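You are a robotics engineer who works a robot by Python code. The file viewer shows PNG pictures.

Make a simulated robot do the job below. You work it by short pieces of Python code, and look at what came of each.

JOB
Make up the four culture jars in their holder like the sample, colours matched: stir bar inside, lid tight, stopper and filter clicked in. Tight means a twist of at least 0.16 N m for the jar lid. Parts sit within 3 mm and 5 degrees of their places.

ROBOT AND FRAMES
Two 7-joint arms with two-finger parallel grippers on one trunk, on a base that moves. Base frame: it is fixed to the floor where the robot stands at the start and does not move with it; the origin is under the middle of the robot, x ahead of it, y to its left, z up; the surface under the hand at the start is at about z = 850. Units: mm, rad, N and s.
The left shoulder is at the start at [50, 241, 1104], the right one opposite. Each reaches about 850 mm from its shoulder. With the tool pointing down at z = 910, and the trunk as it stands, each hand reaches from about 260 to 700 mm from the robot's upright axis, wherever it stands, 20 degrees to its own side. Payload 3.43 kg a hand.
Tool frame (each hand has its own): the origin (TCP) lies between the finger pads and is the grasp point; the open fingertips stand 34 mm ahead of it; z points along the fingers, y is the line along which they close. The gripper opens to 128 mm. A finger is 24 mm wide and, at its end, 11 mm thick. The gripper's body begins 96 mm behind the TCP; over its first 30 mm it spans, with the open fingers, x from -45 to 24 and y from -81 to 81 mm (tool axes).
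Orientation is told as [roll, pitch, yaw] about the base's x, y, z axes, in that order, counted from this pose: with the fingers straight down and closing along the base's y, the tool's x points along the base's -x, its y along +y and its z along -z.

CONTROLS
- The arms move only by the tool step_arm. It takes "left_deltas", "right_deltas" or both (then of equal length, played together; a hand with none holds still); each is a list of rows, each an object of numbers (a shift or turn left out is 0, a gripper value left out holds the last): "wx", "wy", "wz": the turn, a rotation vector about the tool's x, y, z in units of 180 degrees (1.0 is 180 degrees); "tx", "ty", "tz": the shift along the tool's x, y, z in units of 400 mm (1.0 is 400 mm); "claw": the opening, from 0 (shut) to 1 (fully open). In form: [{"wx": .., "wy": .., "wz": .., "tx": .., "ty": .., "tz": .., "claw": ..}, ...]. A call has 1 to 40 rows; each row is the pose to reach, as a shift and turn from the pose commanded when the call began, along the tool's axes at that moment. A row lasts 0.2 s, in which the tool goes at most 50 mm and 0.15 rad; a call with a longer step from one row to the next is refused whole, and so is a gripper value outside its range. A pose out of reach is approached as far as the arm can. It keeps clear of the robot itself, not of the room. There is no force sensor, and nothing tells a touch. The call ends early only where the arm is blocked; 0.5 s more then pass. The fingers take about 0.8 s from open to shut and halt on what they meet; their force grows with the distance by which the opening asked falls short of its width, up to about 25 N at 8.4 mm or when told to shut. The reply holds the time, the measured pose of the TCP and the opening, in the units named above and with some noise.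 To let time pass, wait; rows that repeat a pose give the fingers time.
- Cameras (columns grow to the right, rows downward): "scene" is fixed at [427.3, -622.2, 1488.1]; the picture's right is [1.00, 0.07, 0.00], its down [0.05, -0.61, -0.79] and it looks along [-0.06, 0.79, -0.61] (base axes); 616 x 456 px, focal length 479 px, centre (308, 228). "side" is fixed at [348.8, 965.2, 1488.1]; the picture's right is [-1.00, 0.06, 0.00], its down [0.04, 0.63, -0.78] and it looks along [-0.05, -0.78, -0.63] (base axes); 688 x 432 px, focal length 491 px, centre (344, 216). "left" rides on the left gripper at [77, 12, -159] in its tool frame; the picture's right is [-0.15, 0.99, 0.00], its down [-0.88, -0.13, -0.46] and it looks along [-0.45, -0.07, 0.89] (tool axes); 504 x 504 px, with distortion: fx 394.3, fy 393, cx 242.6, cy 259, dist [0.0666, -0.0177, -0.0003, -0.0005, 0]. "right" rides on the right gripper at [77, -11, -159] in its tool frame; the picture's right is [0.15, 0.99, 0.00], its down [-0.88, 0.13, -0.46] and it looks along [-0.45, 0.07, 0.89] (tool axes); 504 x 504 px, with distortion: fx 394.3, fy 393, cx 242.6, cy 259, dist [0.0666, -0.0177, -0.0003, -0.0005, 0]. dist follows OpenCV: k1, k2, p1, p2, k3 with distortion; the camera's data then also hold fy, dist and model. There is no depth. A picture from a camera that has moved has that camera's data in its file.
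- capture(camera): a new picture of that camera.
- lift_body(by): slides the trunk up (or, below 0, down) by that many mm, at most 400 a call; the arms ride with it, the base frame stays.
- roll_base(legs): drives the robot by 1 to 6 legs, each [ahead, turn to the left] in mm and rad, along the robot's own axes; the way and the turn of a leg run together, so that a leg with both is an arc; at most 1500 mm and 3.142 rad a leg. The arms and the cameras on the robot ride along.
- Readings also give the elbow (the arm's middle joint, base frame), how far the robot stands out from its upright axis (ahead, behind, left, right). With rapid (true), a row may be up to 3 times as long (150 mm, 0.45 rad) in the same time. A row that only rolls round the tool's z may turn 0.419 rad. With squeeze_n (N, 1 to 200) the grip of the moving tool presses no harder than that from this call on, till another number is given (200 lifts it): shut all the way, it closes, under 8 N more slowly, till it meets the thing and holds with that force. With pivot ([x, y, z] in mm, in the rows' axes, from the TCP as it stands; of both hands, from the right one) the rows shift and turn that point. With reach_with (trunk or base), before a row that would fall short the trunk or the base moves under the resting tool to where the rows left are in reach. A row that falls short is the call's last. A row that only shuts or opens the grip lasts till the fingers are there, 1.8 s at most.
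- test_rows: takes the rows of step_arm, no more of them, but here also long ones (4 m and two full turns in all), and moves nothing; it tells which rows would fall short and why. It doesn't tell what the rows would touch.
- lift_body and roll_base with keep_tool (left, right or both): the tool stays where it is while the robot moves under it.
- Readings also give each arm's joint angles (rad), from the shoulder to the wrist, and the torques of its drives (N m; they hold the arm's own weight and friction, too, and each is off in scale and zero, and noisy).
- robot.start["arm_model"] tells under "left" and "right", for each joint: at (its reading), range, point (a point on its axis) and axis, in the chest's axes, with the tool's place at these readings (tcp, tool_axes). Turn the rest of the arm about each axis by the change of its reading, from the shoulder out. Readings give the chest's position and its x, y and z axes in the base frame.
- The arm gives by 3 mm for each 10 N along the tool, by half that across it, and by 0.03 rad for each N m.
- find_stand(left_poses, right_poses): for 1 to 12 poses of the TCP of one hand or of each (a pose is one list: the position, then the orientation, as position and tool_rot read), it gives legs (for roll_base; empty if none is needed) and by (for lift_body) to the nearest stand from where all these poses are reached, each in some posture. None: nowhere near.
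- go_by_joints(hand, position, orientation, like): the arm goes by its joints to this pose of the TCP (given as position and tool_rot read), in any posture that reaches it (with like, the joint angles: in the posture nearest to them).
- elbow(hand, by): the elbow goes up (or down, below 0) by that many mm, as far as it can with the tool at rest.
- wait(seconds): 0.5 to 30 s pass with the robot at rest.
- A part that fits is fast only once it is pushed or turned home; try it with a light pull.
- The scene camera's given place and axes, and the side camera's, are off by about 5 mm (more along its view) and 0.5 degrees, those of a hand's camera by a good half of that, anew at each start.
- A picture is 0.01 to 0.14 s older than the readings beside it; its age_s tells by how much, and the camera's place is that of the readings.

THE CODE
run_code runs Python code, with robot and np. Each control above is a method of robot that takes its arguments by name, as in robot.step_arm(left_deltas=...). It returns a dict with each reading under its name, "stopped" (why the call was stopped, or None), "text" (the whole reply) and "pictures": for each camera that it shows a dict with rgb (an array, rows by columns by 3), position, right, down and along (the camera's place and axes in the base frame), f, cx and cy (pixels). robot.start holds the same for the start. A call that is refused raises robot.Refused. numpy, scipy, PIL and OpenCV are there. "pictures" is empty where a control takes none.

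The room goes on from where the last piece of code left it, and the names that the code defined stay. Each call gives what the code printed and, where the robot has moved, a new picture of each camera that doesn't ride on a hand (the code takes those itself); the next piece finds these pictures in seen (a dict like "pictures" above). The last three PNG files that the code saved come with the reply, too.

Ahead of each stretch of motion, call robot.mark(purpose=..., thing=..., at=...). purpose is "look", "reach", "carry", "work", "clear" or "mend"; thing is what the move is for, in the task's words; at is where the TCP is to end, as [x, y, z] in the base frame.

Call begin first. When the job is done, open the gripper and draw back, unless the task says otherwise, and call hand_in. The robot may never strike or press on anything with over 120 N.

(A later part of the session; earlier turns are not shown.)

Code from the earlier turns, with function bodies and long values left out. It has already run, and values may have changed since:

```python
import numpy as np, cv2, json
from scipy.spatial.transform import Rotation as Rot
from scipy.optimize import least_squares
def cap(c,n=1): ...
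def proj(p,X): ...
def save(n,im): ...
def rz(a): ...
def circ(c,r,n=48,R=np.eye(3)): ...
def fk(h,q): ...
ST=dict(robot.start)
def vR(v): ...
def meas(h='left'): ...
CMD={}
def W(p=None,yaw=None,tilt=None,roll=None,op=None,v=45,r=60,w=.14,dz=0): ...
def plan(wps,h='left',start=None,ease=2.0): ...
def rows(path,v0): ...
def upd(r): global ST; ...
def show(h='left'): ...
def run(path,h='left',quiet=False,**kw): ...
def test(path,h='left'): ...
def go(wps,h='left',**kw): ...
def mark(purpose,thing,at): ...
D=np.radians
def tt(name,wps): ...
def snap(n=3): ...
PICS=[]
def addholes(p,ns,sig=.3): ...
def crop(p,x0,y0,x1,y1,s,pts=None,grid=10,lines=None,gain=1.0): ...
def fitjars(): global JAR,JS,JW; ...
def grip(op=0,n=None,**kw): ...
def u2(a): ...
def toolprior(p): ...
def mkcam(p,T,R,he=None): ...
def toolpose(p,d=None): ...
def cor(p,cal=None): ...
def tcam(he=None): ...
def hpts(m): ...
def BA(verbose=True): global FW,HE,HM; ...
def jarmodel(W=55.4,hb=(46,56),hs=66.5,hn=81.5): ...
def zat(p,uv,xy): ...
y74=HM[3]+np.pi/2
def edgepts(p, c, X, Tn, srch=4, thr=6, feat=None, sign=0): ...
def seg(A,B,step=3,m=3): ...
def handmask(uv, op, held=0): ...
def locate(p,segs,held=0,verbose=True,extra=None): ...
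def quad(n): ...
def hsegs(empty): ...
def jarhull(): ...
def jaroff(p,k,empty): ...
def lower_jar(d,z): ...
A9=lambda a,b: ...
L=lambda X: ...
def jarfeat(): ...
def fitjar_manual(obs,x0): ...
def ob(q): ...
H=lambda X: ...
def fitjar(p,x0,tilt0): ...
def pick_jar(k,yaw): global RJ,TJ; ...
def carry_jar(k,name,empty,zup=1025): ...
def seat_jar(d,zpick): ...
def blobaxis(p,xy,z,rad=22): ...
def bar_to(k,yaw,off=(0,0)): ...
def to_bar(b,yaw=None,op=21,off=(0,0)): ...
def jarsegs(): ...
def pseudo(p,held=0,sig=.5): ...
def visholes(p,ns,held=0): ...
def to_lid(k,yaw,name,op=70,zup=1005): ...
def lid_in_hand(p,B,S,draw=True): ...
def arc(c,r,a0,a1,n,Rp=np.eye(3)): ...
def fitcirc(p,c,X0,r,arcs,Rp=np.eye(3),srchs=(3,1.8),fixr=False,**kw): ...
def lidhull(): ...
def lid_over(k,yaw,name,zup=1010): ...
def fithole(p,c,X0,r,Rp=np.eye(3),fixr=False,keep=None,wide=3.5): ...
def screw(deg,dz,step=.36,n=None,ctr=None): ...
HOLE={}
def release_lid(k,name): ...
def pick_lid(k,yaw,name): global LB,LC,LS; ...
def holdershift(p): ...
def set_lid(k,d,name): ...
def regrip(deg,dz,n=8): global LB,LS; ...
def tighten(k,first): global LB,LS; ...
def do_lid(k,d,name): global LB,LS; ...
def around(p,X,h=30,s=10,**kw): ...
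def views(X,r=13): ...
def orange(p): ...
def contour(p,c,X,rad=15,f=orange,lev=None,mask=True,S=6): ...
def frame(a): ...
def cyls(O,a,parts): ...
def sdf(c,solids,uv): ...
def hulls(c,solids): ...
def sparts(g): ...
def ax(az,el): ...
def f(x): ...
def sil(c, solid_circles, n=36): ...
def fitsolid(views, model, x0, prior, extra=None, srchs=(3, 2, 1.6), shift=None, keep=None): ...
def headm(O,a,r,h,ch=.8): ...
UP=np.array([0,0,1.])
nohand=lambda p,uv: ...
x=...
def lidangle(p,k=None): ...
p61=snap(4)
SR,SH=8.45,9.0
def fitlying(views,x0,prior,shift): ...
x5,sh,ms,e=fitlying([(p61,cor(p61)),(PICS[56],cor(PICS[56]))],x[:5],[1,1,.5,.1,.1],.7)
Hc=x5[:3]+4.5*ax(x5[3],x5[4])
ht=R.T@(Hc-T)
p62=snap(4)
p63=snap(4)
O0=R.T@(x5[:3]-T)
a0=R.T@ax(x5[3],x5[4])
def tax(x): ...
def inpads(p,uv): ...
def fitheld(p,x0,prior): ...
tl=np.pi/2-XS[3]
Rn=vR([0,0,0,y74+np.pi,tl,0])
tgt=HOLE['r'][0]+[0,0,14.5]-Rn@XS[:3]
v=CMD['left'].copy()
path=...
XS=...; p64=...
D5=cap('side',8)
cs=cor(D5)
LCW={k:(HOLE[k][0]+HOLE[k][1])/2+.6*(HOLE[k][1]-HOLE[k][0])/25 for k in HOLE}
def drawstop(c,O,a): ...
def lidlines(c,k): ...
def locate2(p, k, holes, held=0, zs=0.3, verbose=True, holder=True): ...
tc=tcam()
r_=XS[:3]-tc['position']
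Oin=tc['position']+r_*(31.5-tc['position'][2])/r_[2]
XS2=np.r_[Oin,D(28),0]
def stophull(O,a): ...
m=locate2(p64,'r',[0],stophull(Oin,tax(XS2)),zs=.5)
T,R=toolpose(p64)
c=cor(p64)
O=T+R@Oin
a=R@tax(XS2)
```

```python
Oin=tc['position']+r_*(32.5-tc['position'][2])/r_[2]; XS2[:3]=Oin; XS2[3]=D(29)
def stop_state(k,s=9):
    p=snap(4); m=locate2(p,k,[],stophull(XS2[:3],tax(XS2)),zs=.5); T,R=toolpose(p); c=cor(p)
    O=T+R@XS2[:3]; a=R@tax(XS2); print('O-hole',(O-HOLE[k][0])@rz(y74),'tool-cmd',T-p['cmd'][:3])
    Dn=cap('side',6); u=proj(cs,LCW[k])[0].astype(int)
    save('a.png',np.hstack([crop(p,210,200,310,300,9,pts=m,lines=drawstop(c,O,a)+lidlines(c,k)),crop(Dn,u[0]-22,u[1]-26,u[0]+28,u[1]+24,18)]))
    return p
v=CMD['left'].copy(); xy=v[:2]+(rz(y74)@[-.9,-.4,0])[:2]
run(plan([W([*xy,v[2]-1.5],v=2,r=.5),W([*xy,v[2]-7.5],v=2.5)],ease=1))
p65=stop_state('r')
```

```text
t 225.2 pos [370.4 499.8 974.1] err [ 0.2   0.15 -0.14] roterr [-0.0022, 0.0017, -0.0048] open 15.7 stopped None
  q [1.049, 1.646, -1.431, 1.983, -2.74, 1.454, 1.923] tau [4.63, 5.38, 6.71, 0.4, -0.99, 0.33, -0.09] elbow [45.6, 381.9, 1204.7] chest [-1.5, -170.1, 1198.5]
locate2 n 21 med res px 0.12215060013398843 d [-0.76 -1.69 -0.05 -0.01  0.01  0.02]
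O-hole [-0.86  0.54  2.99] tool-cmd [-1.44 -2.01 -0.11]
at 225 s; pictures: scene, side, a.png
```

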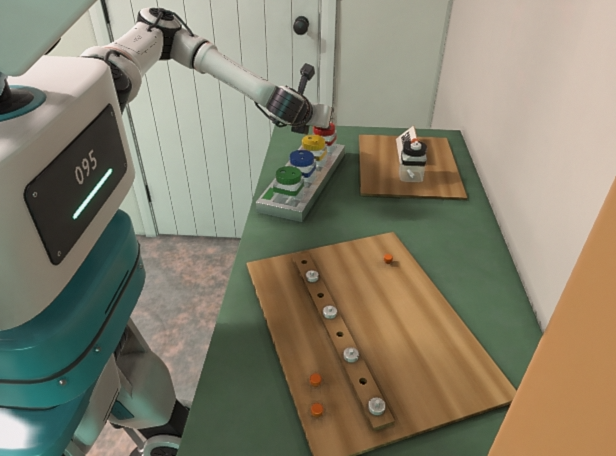

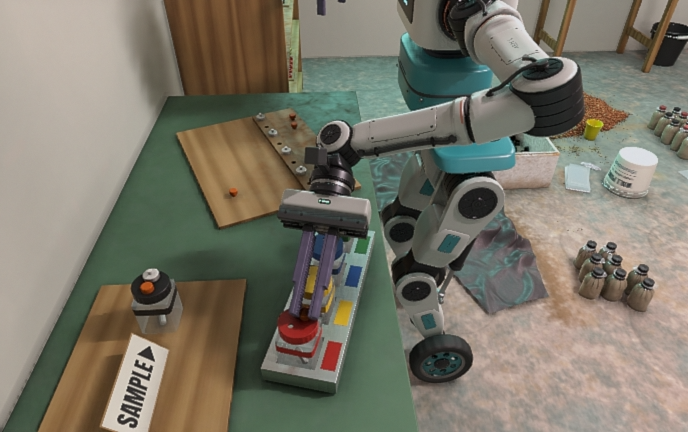

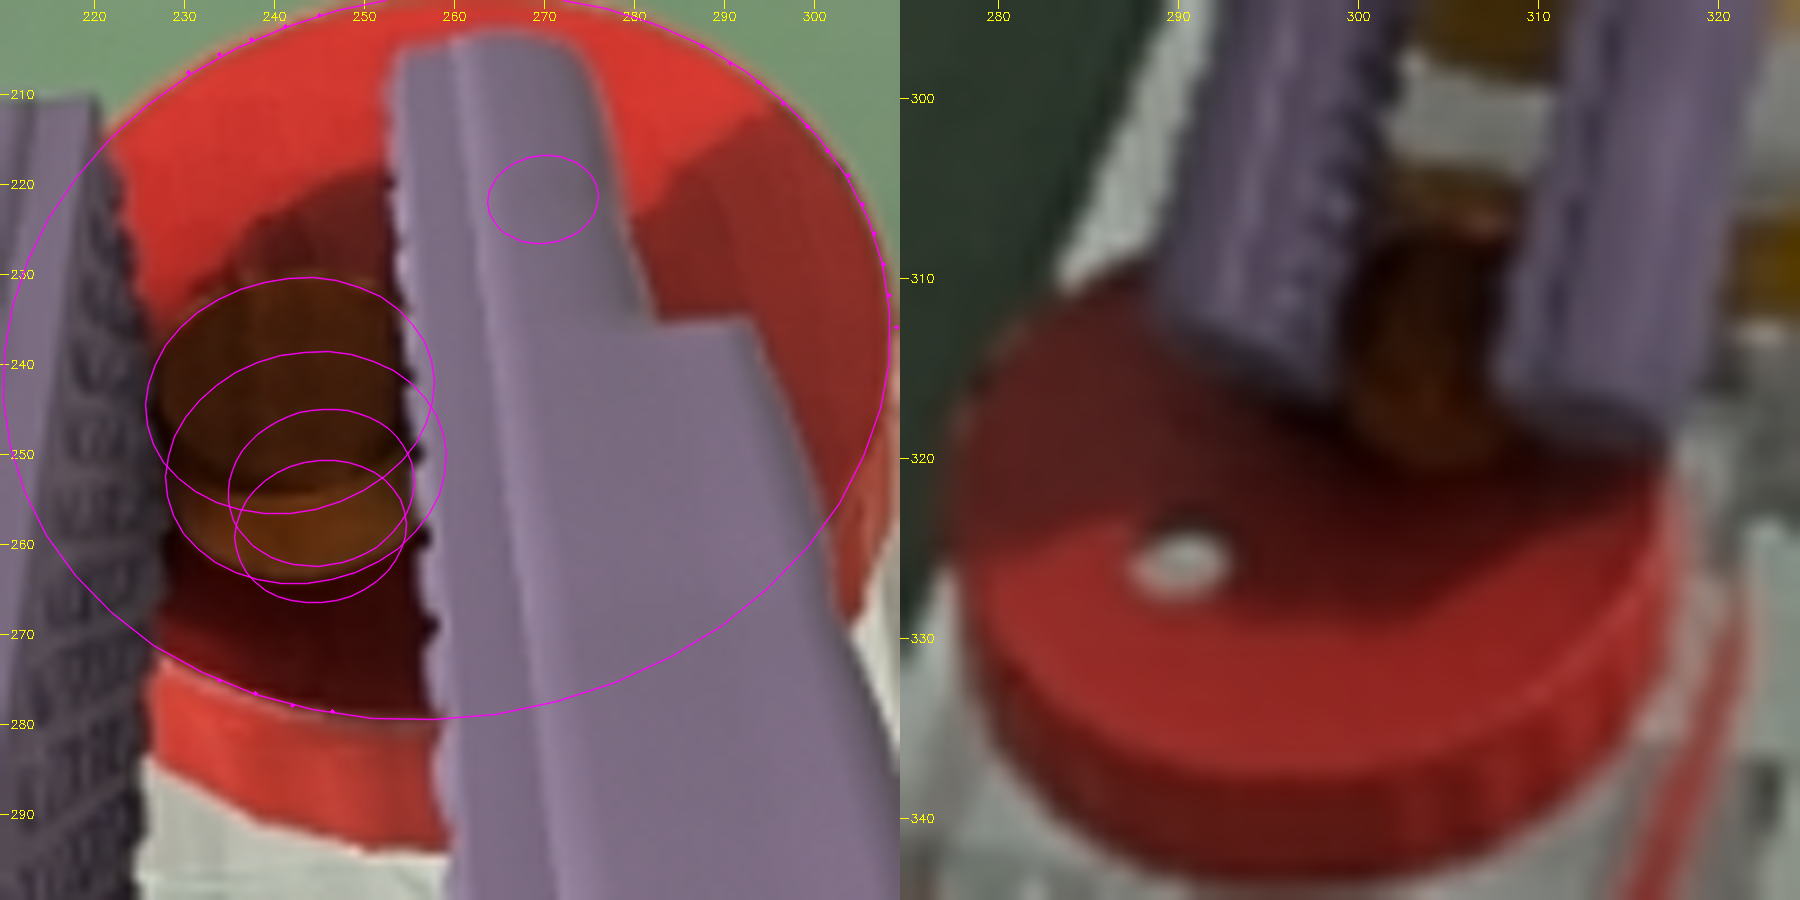

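```python
print(CMD, XS2)
show()
```

```text
{'left': array([370.2 , 499.65, 974.24,   4.44,   1.04,  -0.  ,   0.  ]), 'right': array([ 290.5 , -568.5 , 1080.2 ,   -0.49,   -0.01,   -0.  ,  128.  ])} [-13.2   -0.16  32.5    0.51   0.  ]
t 225.2 pos [370.4 499.8 974.1] err [ 0.2   0.15 -0.14] roterr [-0.0022, 0.0017, -0.0048] open 15.7 stopped None
  q [1.049, 1.646, -1.431, 1.983, -2.74, 1.454, 1.923] tau [4.63, 5.38, 6.71, 0.4, -0.99, 0.33, -0.09] elbow [45.6, 381.9, 1204.7] chest [-1.5, -170.1, 1198.5]
at 225 s; pictures: none, as the robot has not moved
```

```python
p=stop_state('r')
save('b.png',p['rgb'])
save('c.png',np.hstack([cap('scene',2)['rgb'][:432],cap('side',2)['rgb']]))
```

```text
locate2 n 21 med res px 0.12551401500670728 d [-0.76 -1.69 -0.05 -0.01  0.01  0.02]
O-hole [-0.86  0.54  2.99] tool-cmd [-1.44 -2.01 -0.11]
at 225 s; pictures: a.png, b.png, c.png
```

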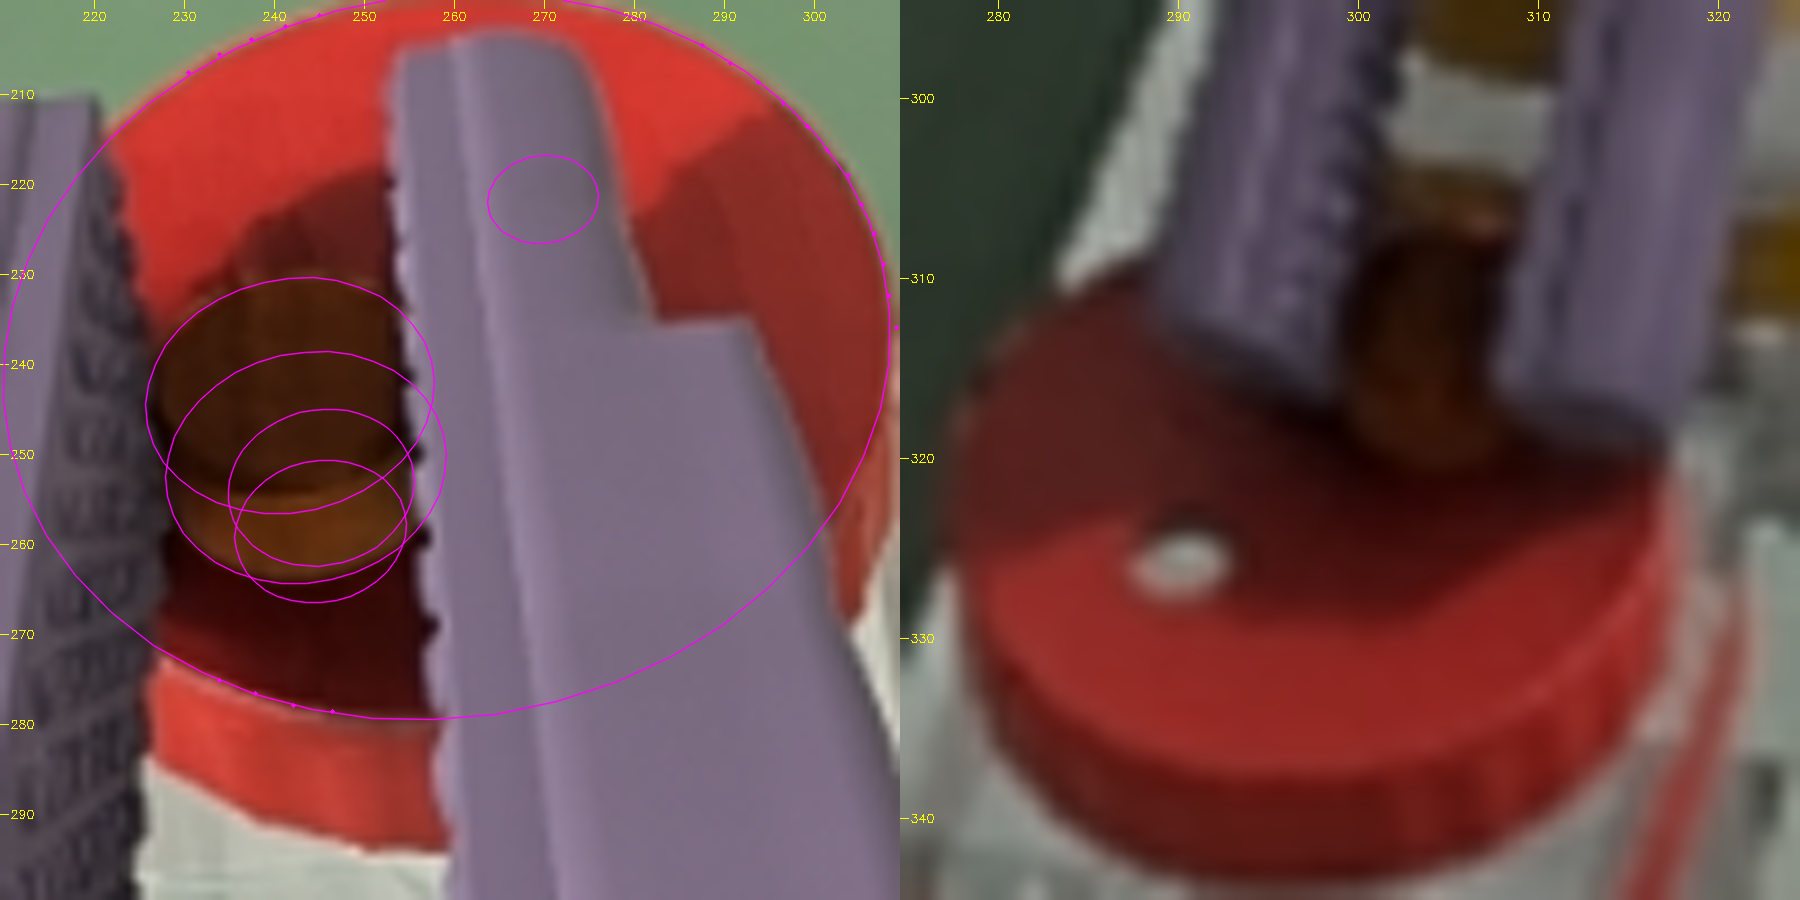

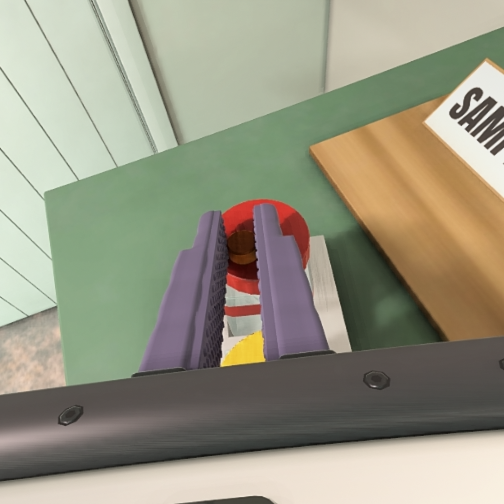

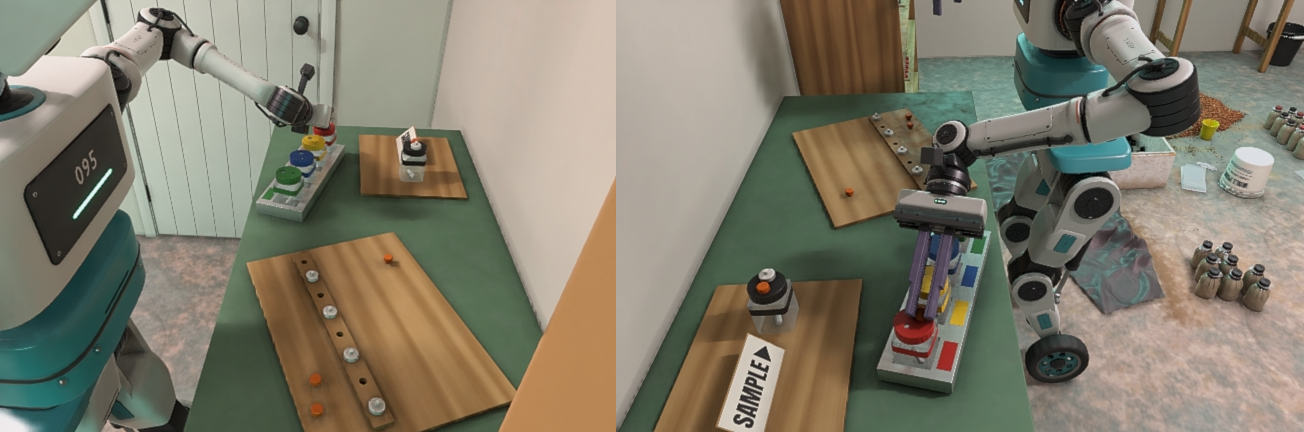

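```python
tau0=np.array(ST['left_joint torques']); T0=meas()[0]
mark('work','stopper',CMD['left'][:3]-[0,0,4.5])
go([W(dz=-4.5,v=1.5)])
print('dtau',np.array(ST['left_joint torques'])-tau0)
p=stop_state('r')
x,m=fitheld(p,XS2,[1,.3,1,.1,.02])
```

```text
5 every row is in reach
t 226.5 pos [370.3 498.9 972.6] err [ 0.1  -0.75  2.86] roterr [0.0071, -0.002, -0.0025] open 15.7 stopped None
  q [1.042, 1.641, -1.435, 1.981, -2.754, 1.456, 1.936] tau [2.47, 5.48, 4.68, -0.27, 0.31, -0.2, -0.09] elbow [45.5, 383.6, 1201.4] chest [-1.2, -170.0, 1198.1]
dtau [-2.16  0.1  -2.03 -0.67  1.3  -0.53  0.  ]
locate2 n 21 med res px 0.10670902239903307 d [-0.69 -0.78 -0.06 -0.01  0.    0.01]
O-hole [-0.38  0.41  1.75] tool-cmd [-1.26 -1.86  2.93]
held [-13.6   -0.29  34.01] [31.75  0.53] 0.2493275703143566 38
at 227 s; pictures: scene, side, a.png
```

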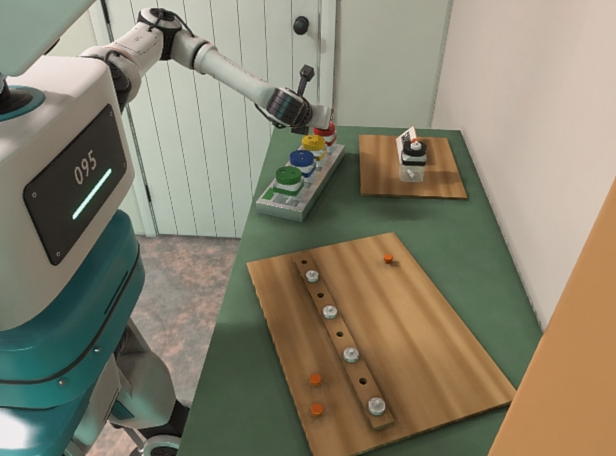

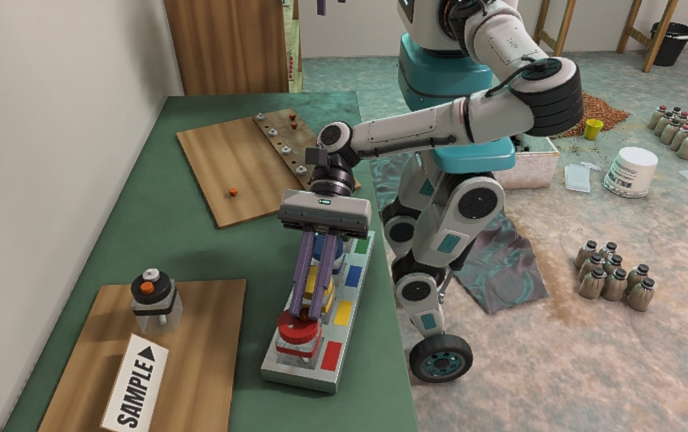

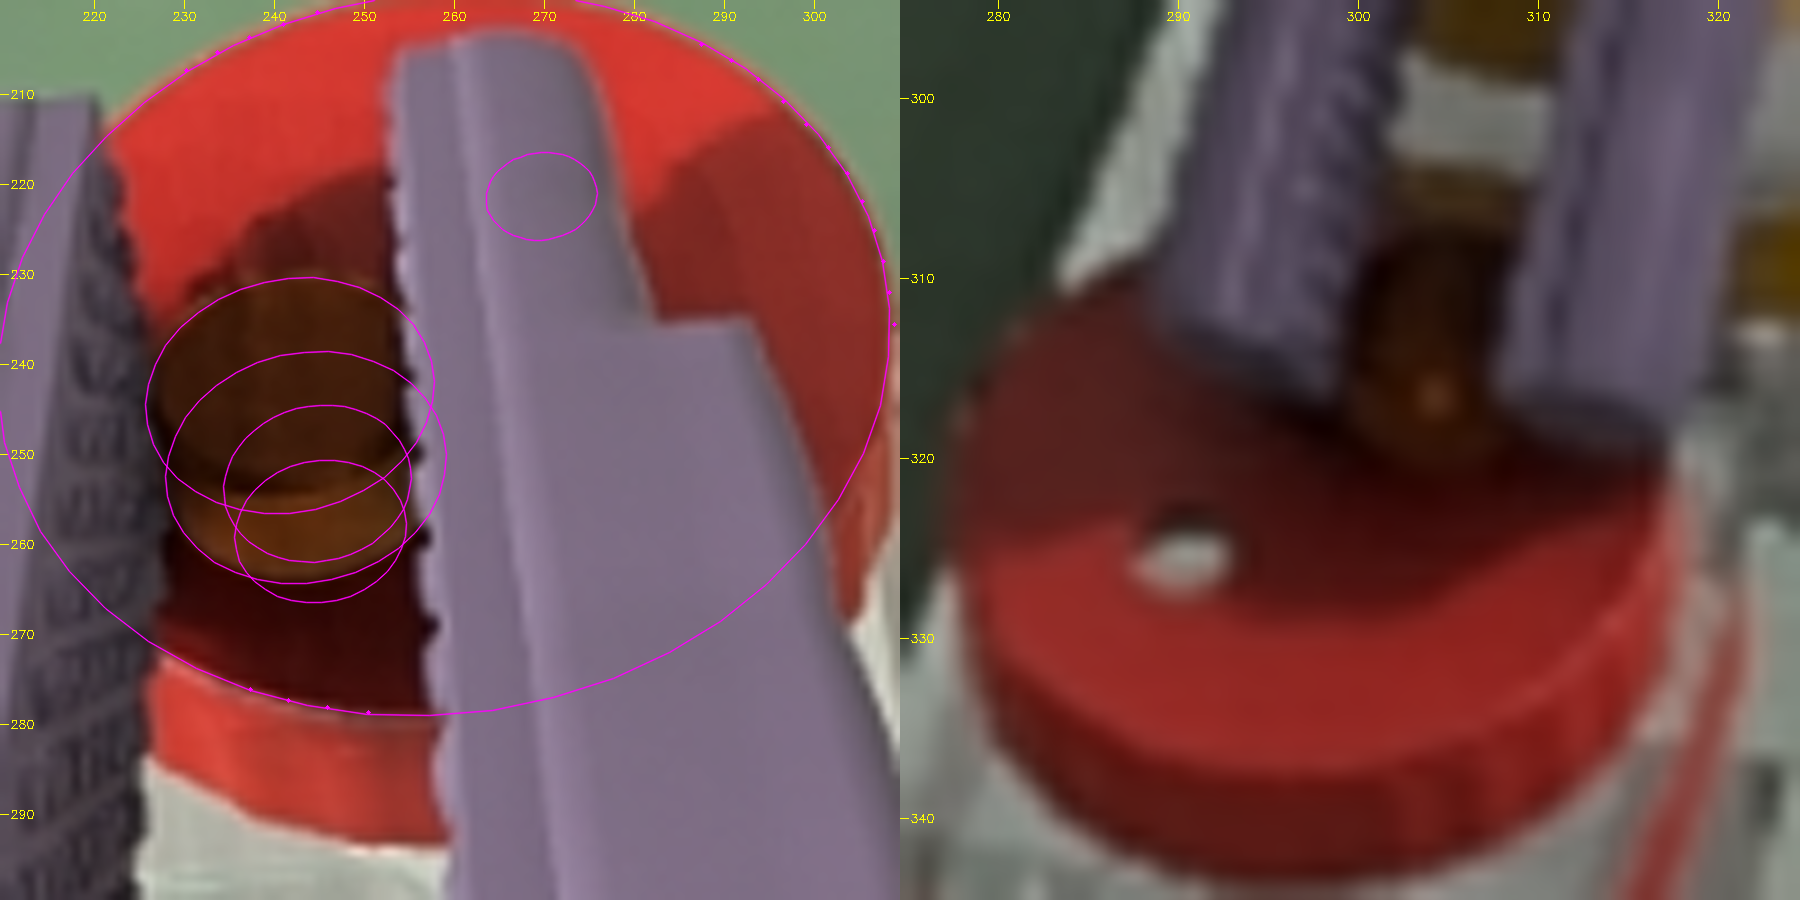

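```python
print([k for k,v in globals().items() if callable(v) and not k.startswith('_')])
AM=robot.start['arm_model']['left']
def jac(q=None):
    q=np.array(ST['left_joint angles'] if q is None else q); P=np.array(AM['point']); A=np.array(AM['axis']); t=np.array(AM['tcp'])
    for i in range(7):
        Rr=Rot.from_rotvec(A[i]*(q[i]-AM['at'][i])).as_matrix(); o=P[i].copy()
        P[i+1:]=(P[i+1:]-o)@Rr.T+o; A[i+1:]=A[i+1:]@Rr.T; t=Rr@(t-o)+o
    return P,A,t
def force(dtau,off):
    # outside force on the tool at world offset off from the TCP
    P,A,t=jac(); J=np.cross(A,t+off-P)/1000
    F=np.linalg.lstsq(J,-dtau,rcond=None)[0]; return F,J@F+dtau
dt=np.array(ST['left_joint torques'])-tau0
print(force(dt,meas()[1]@np.array([-12,0,34.])))
a,b=PICS[-2],PICS[-1]
d=np.clip((b['rgb'].astype(float)-a['rgb'])*4+128,0,255).astype(np.uint8)
save('a.png',np.hstack([cv2.resize(x[190:320,200:330],None,fx=5,fy=5,interpolation=cv2.INTER_CUBIC) for x in (a['rgb'],b['rgb'],d)]))
```

```text
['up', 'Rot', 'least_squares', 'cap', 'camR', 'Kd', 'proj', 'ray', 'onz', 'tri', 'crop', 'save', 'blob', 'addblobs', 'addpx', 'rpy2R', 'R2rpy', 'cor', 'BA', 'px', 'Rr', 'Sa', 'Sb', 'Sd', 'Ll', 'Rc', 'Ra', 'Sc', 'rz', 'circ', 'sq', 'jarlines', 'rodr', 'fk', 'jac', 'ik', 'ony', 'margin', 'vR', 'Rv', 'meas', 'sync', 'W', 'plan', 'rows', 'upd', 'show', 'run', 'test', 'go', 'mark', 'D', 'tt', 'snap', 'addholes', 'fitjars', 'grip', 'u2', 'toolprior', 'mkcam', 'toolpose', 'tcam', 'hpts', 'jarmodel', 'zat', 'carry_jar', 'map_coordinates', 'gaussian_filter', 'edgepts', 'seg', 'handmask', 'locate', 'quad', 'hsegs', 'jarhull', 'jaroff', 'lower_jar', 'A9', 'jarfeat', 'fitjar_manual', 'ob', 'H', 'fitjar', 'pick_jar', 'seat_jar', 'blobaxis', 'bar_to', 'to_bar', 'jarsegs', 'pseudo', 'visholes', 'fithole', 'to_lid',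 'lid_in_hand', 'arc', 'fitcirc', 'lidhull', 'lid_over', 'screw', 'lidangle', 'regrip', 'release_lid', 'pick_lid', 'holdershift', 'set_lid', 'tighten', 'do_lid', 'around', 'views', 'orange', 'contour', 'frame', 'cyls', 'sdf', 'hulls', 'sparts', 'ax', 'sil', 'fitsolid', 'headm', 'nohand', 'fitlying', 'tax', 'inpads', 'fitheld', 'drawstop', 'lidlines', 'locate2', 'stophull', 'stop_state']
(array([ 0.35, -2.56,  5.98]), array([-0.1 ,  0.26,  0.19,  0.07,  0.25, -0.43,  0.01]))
at 227 s; pictures: a.png
```

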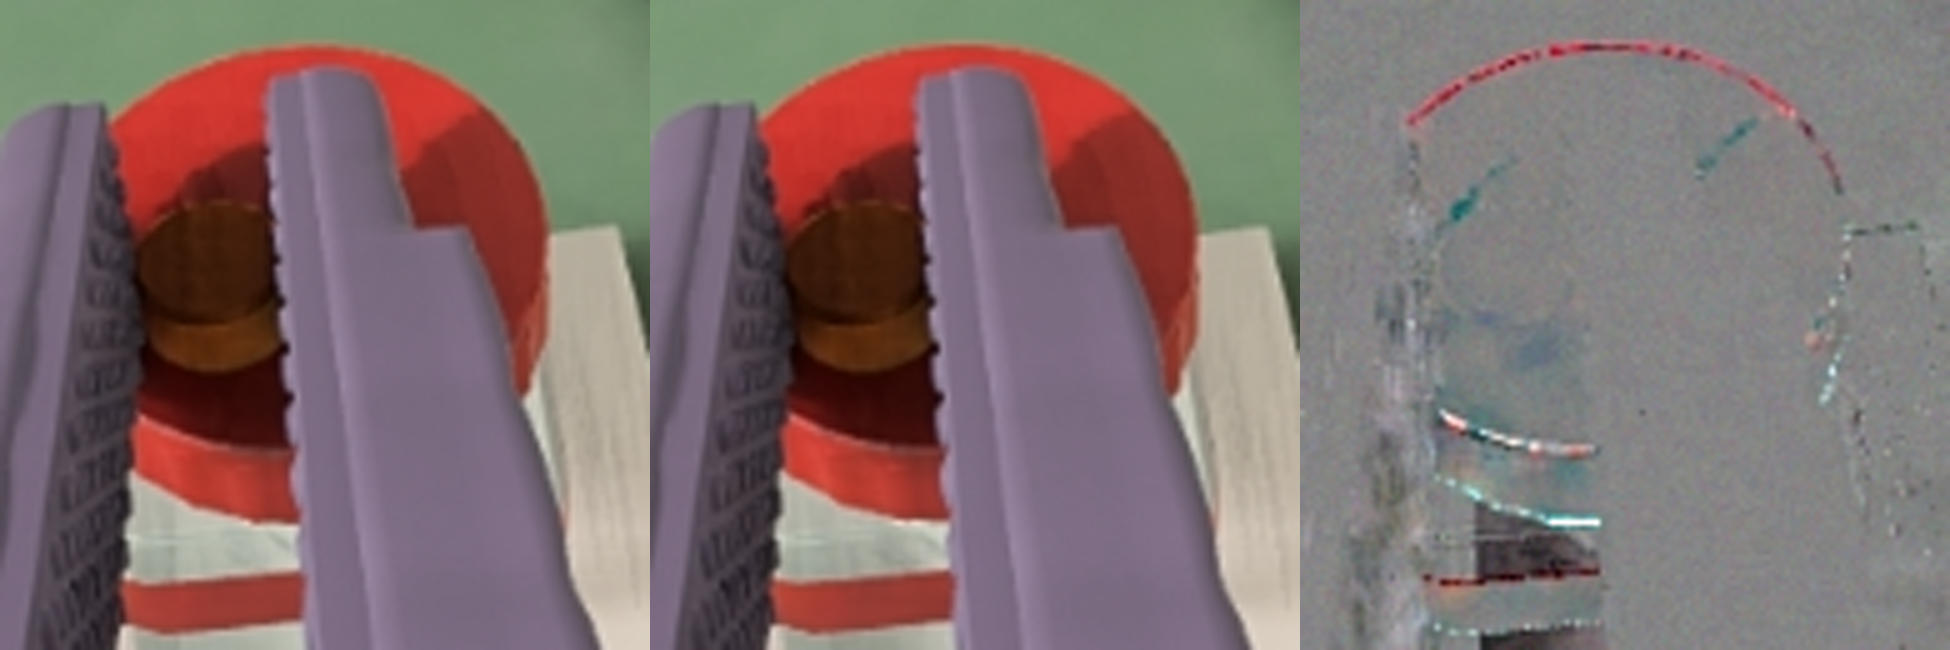

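```python
jac2=jac
mark('work','stopper',CMD['left'][:3]-[0,0,5])
go([W(dz=-5,v=1.7)])
dt=np.array(ST['left_joint torques'])-tau0
print(force(dt,meas()[1]@np.array([-12,0,34.])))
p=stop_state('r')
x,m=fitheld(p,XS2,[1,.3,1,.1,.02])
a,b=PICS[-2],PICS[-1]
d=np.clip((b['rgb'].astype(float)-a['rgb'])*4+128,0,255).astype(np.uint8)
save('b.png',np.hstack([cv2.resize(x[190:320,200:330],None,fx=5,fy=5,interpolation=cv2.INTER_CUBIC) for x in (a['rgb'],b['rgb'],d)]))
```

```text
5 every row is in reach
t 227.6 pos [370.2 498.7 972.1] err [-0.   -0.95  7.36] roterr [0.0153, -0.0064, 0.001] open 15.7 stopped None
  q [1.035, 1.637, -1.436, 1.979, -2.766, 1.457, 1.948] tau [0.49, 2.86, 1.78, 0.3, 1.56, -0.66, 0.04] elbow [45.6, 382.8, 1198.9] chest [-1.1, -169.8, 1199.0]
(array([-0.83, -2.43, 13.85]), array([ 0.23, -0.03, -0.23, -0.01, -0.04,  0.06,  0.13]))
locate2 n 21 med res px 0.13502660303846428 d [-0.59 -1.56 -0.09 -0.02  0.01  0.02]
O-hole [-0.84  0.43  2.14] tool-cmd [-1.46 -2.54  8.13]
held [-13.38  -0.26  33.63] [31.76  0.97] 0.2595048184963848 39
at 228 s; pictures: scene, side, a.png, b.png
```

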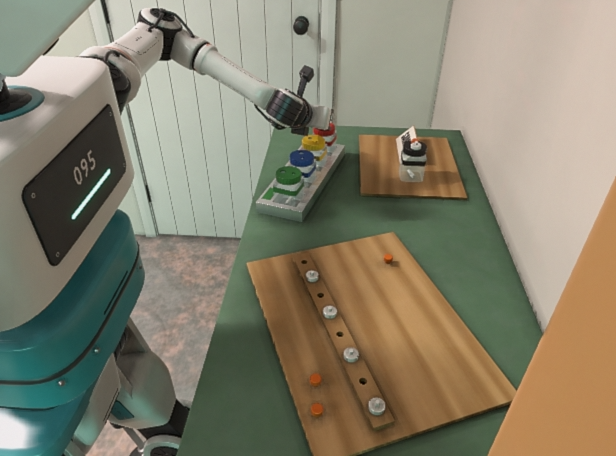

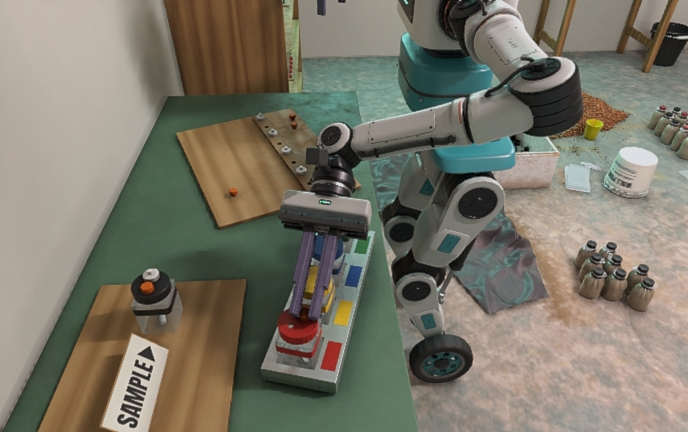

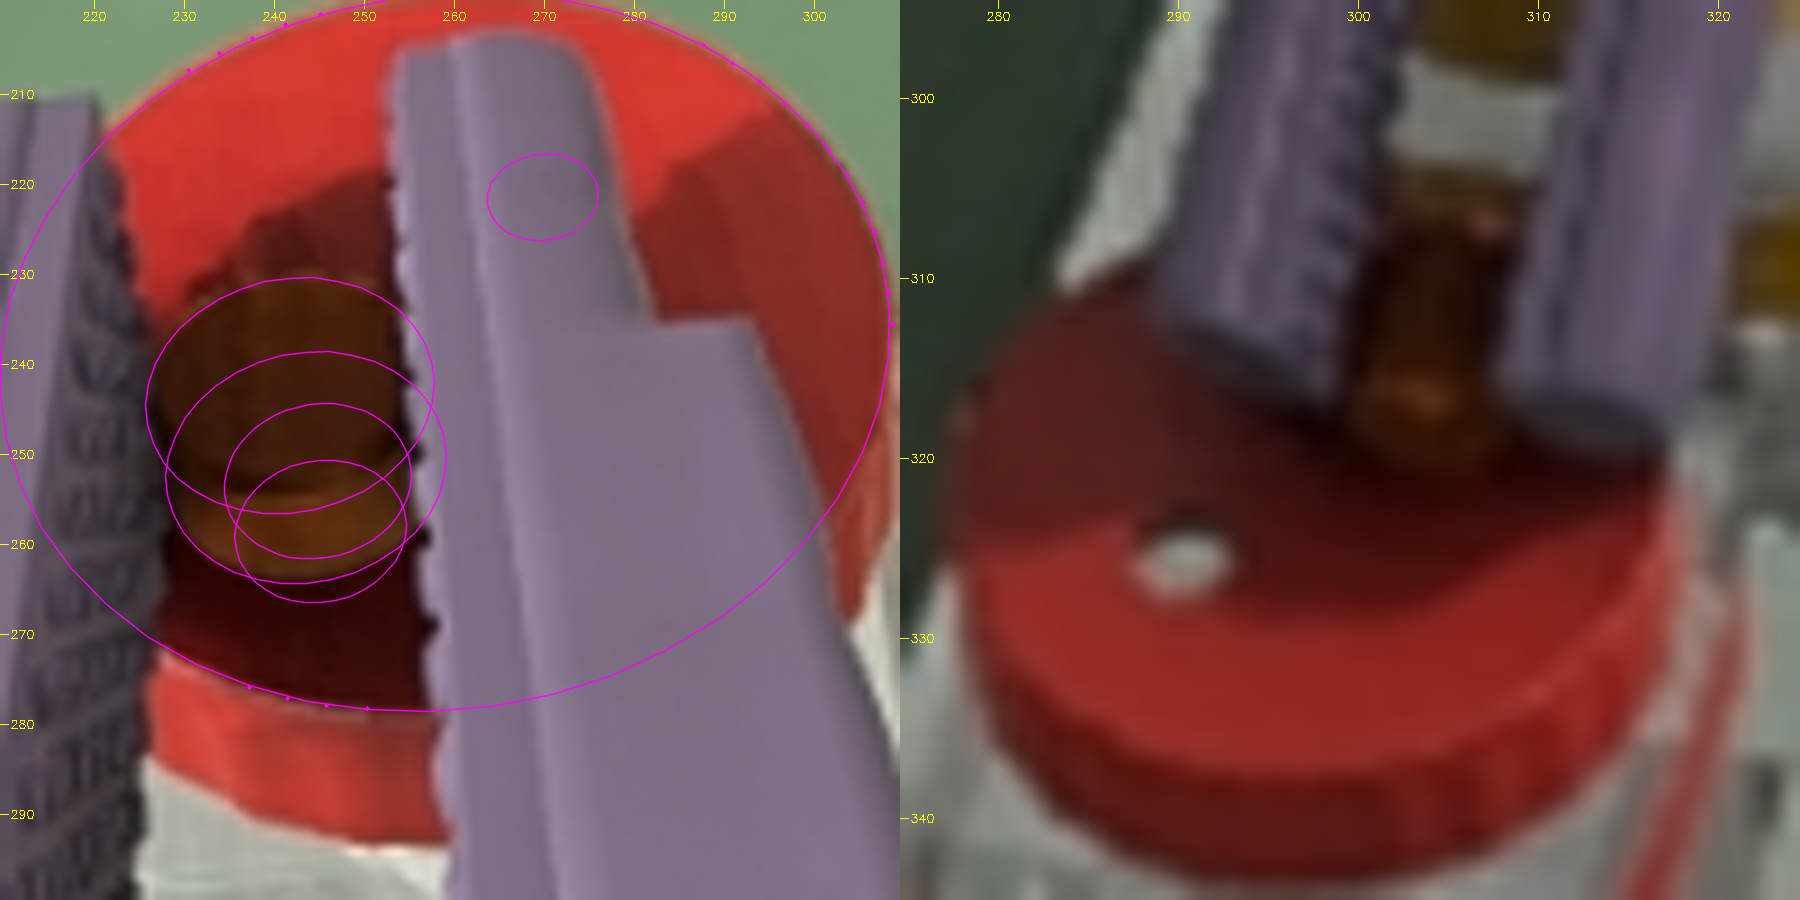

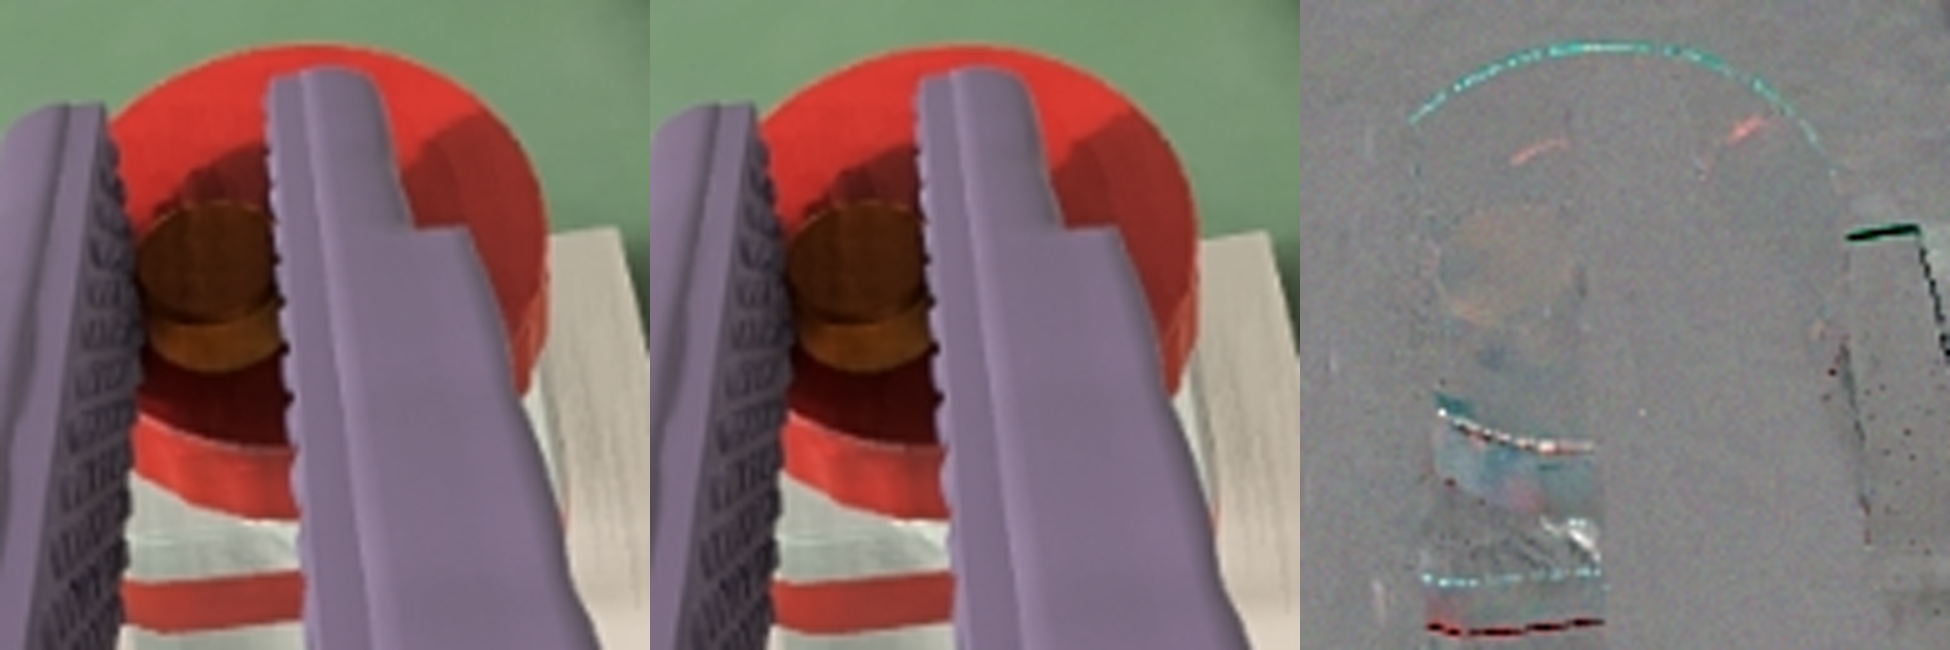

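```python
tgt=CMD['left'][:3].copy(); tgt[2]=976.5
mark('work','stopper',tgt)
go([W(tgt,v=3.5)])
dt=np.array(ST['left_joint torques'])-tau0
print(force(dt,meas()[1]@np.array([-12,0,34.])))
p=stop_state('r')
a,b=PICS[-2],PICS[-1]
d=np.clip((b['rgb'].astype(float)-a['rgb'])*4+128,0,255).astype(np.uint8)
save('b.png',np.hstack([cv2.resize(x[190:320,200:330],None,fx=5,fy=5,interpolation=cv2.INTER_CUBIC) for x in (a['rgb'],b['rgb'],d)]))
```

```text
6 every row is in reach
t 229.0 pos [369.7 500.  975.9] err [-0.5   0.35 -0.6 ] roterr [-0.003, 0.0024, -0.002] open 15.7 stopped None
  q [1.045, 1.648, -1.421, 1.984, -2.737, 1.456, 1.918] tau [5.56, 6.06, 7.38, 0.88, -0.95, 0.43, -0.08] elbow [44.2, 383.6, 1200.6] chest [-1.7, -168.4, 1198.6]
(array([ 1.65,  2.14, -3.34]), array([ 0.24,  0.17, -0.08,  0.01,  0.31, -0.28,  0.02]))
locate2 n 19 med res px 0.1384916446761356 d [-0.59 -1.9  -0.09 -0.02  0.02  0.02]
O-hole [-0.37  0.43  5.16] tool-cmd [-1.11 -1.59 -0.19]
at 229 s; pictures: scene, side, a.png, b.png
```

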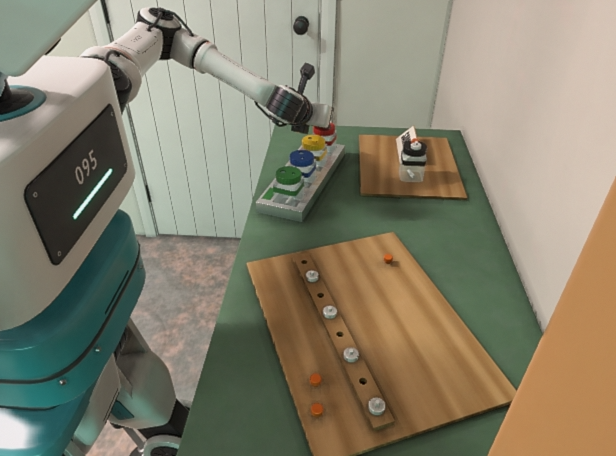

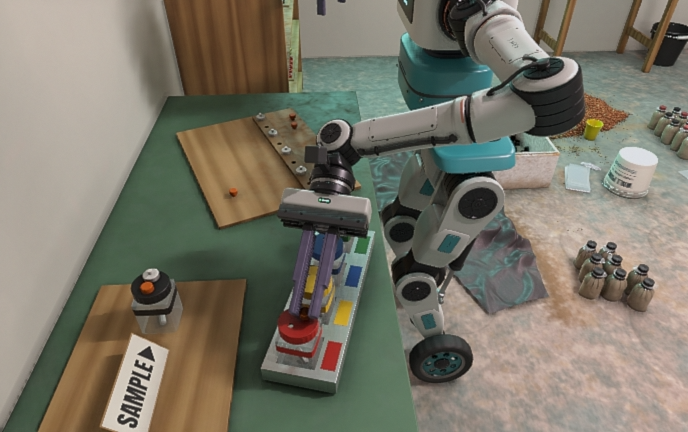

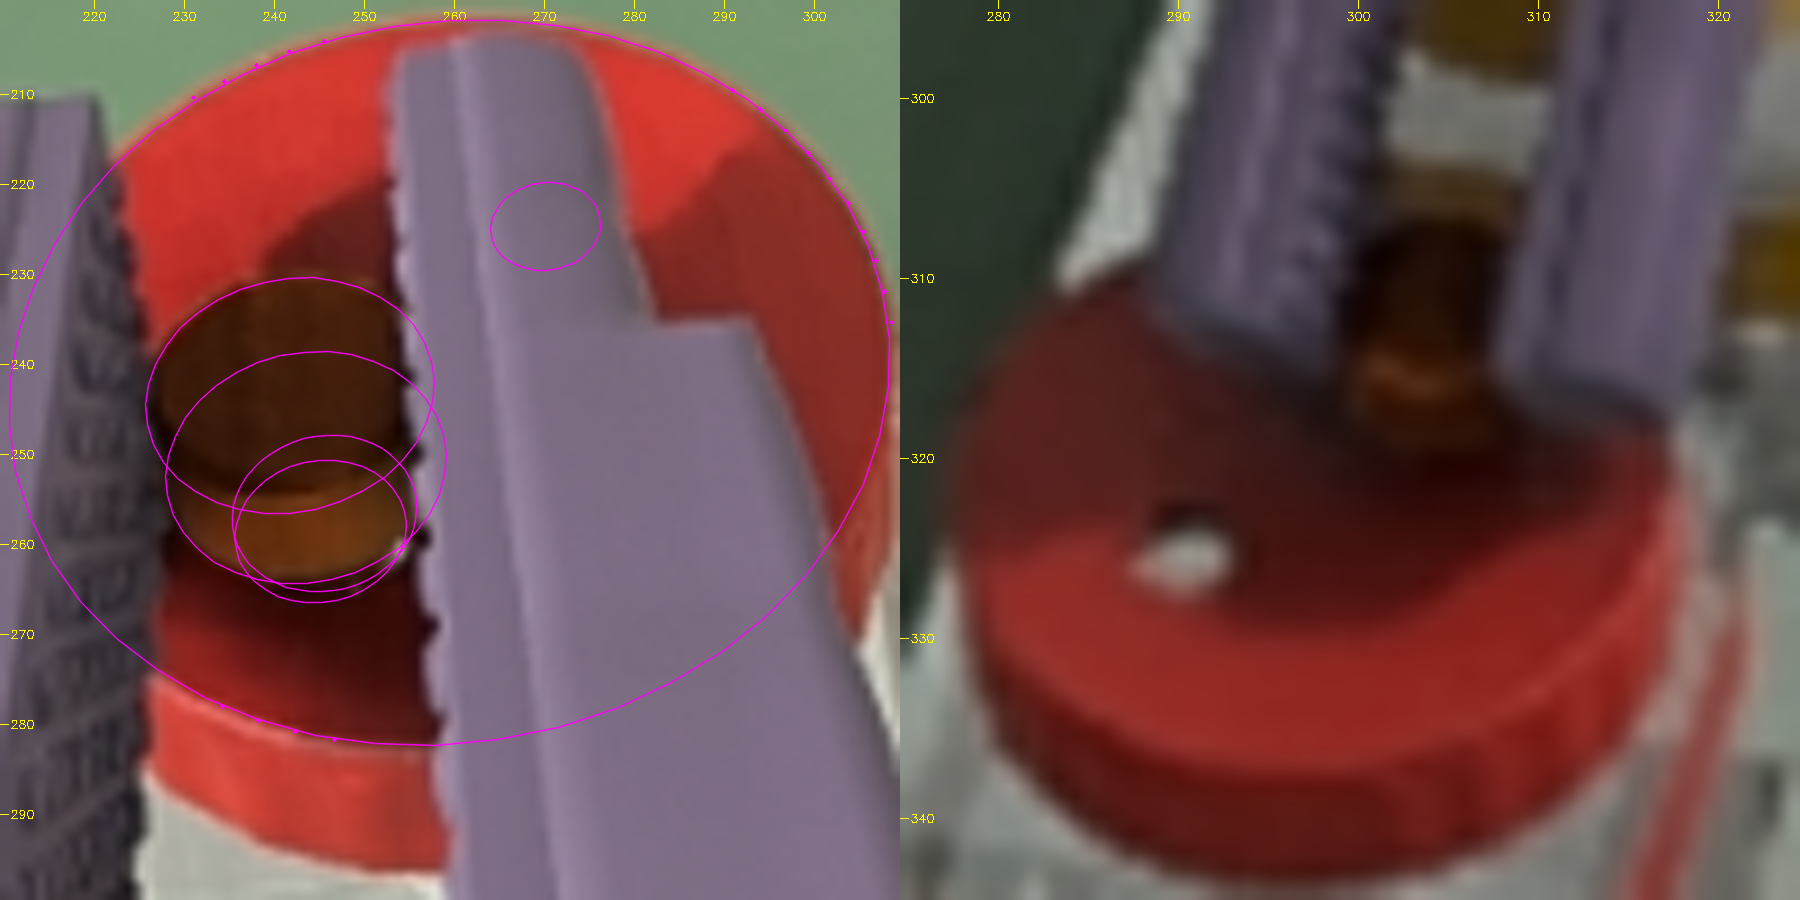

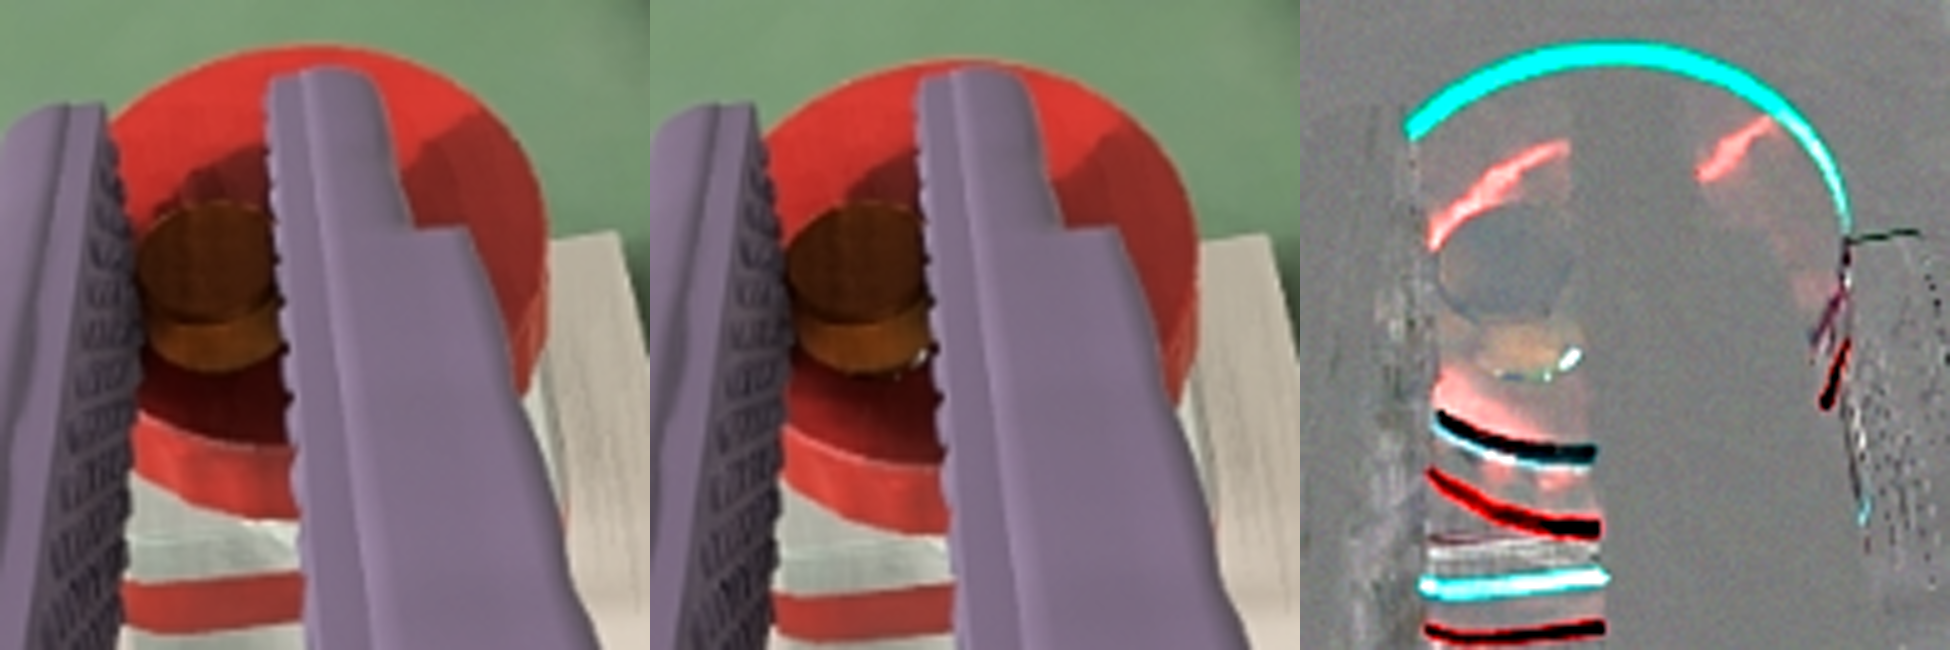

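```python
Hr=HOLE['r'][0]
fin=np.array([Hr[0]+.8,Hr[1]-.4,982.0])
c0=CMD['left'][:3].copy()
mark('mend','stopper',fin)
go([W([c0[0],c0[1],973.8],v=2.5)],quiet=True)
grip(27,quiet=True)
def tp(t,z): 
    q=fin.copy(); q[:2]-=u2(y74)[:2]*(19.3*np.sin(D(t))/np.sin(D(59.7))); q[2]=z; return q
wps=[W(tp(54,981),tilt=D(54),r=6),W(tp(25,990),tilt=D(25),r=8),W(tp(0,986),tilt=0,r=3),W(fin,v=5)]
path=plan(wps)
low=[min((v[:3]+vR(v)@np.array([s*12,0,34]))[2] for s in(-1,1)) for v in path]
print(np.round(low,1)); test(path)
run(path)
p=snap(4)
save('b.png',p['rgb'])
m=locate2(p,'r',[1],0,zs=.5); c=cor(p); T,R=toolpose(p); print(T-p['cmd'][:3],T-Hr)
Dn=cap('side',6); u=proj(cs,LCW['r'])[0].astype(int)
save('a.png',np.hstack([around(p,Hr,50,9,pts=m,lines=drawstop(c,Hr,UP)+lidlines(c,'r')),crop(Dn,u[0]-22,u[1]-26,u[0]+28,u[1]+24,18)]))
```

```text
3 every row is in reach
[947.9 950.4 951.2 951.9 952.4 952.6 952.2 951.7 949.2 948. ]
10 every row is in reach
t 232.9 pos [375.9 518.8 981.7] err [-0.2   0.35 -0.3 ] roterr [-0.0051, 0.0004, -0.0025] open 26.7 stopped None
  q [1.34, 1.415, -1.204, 0.997, -1.672, 1.67, 0.859] tau [6.63, 3.91, 6.02, 1.24, -0.15, -0.07, 0.01] elbow [113.4, 376.6, 1192.0] chest [-0.7, -167.9, 1199.0]
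locate2 n 72 med res px 0.5642725070023044 d [-0.24  0.15 -1.7   0.    0.   -0.1 ]
[-0.73  0.41 -1.7 ] [ 0.07  0.01 37.  ]
at 233 s; pictures: scene, side, b.png, a.png
```

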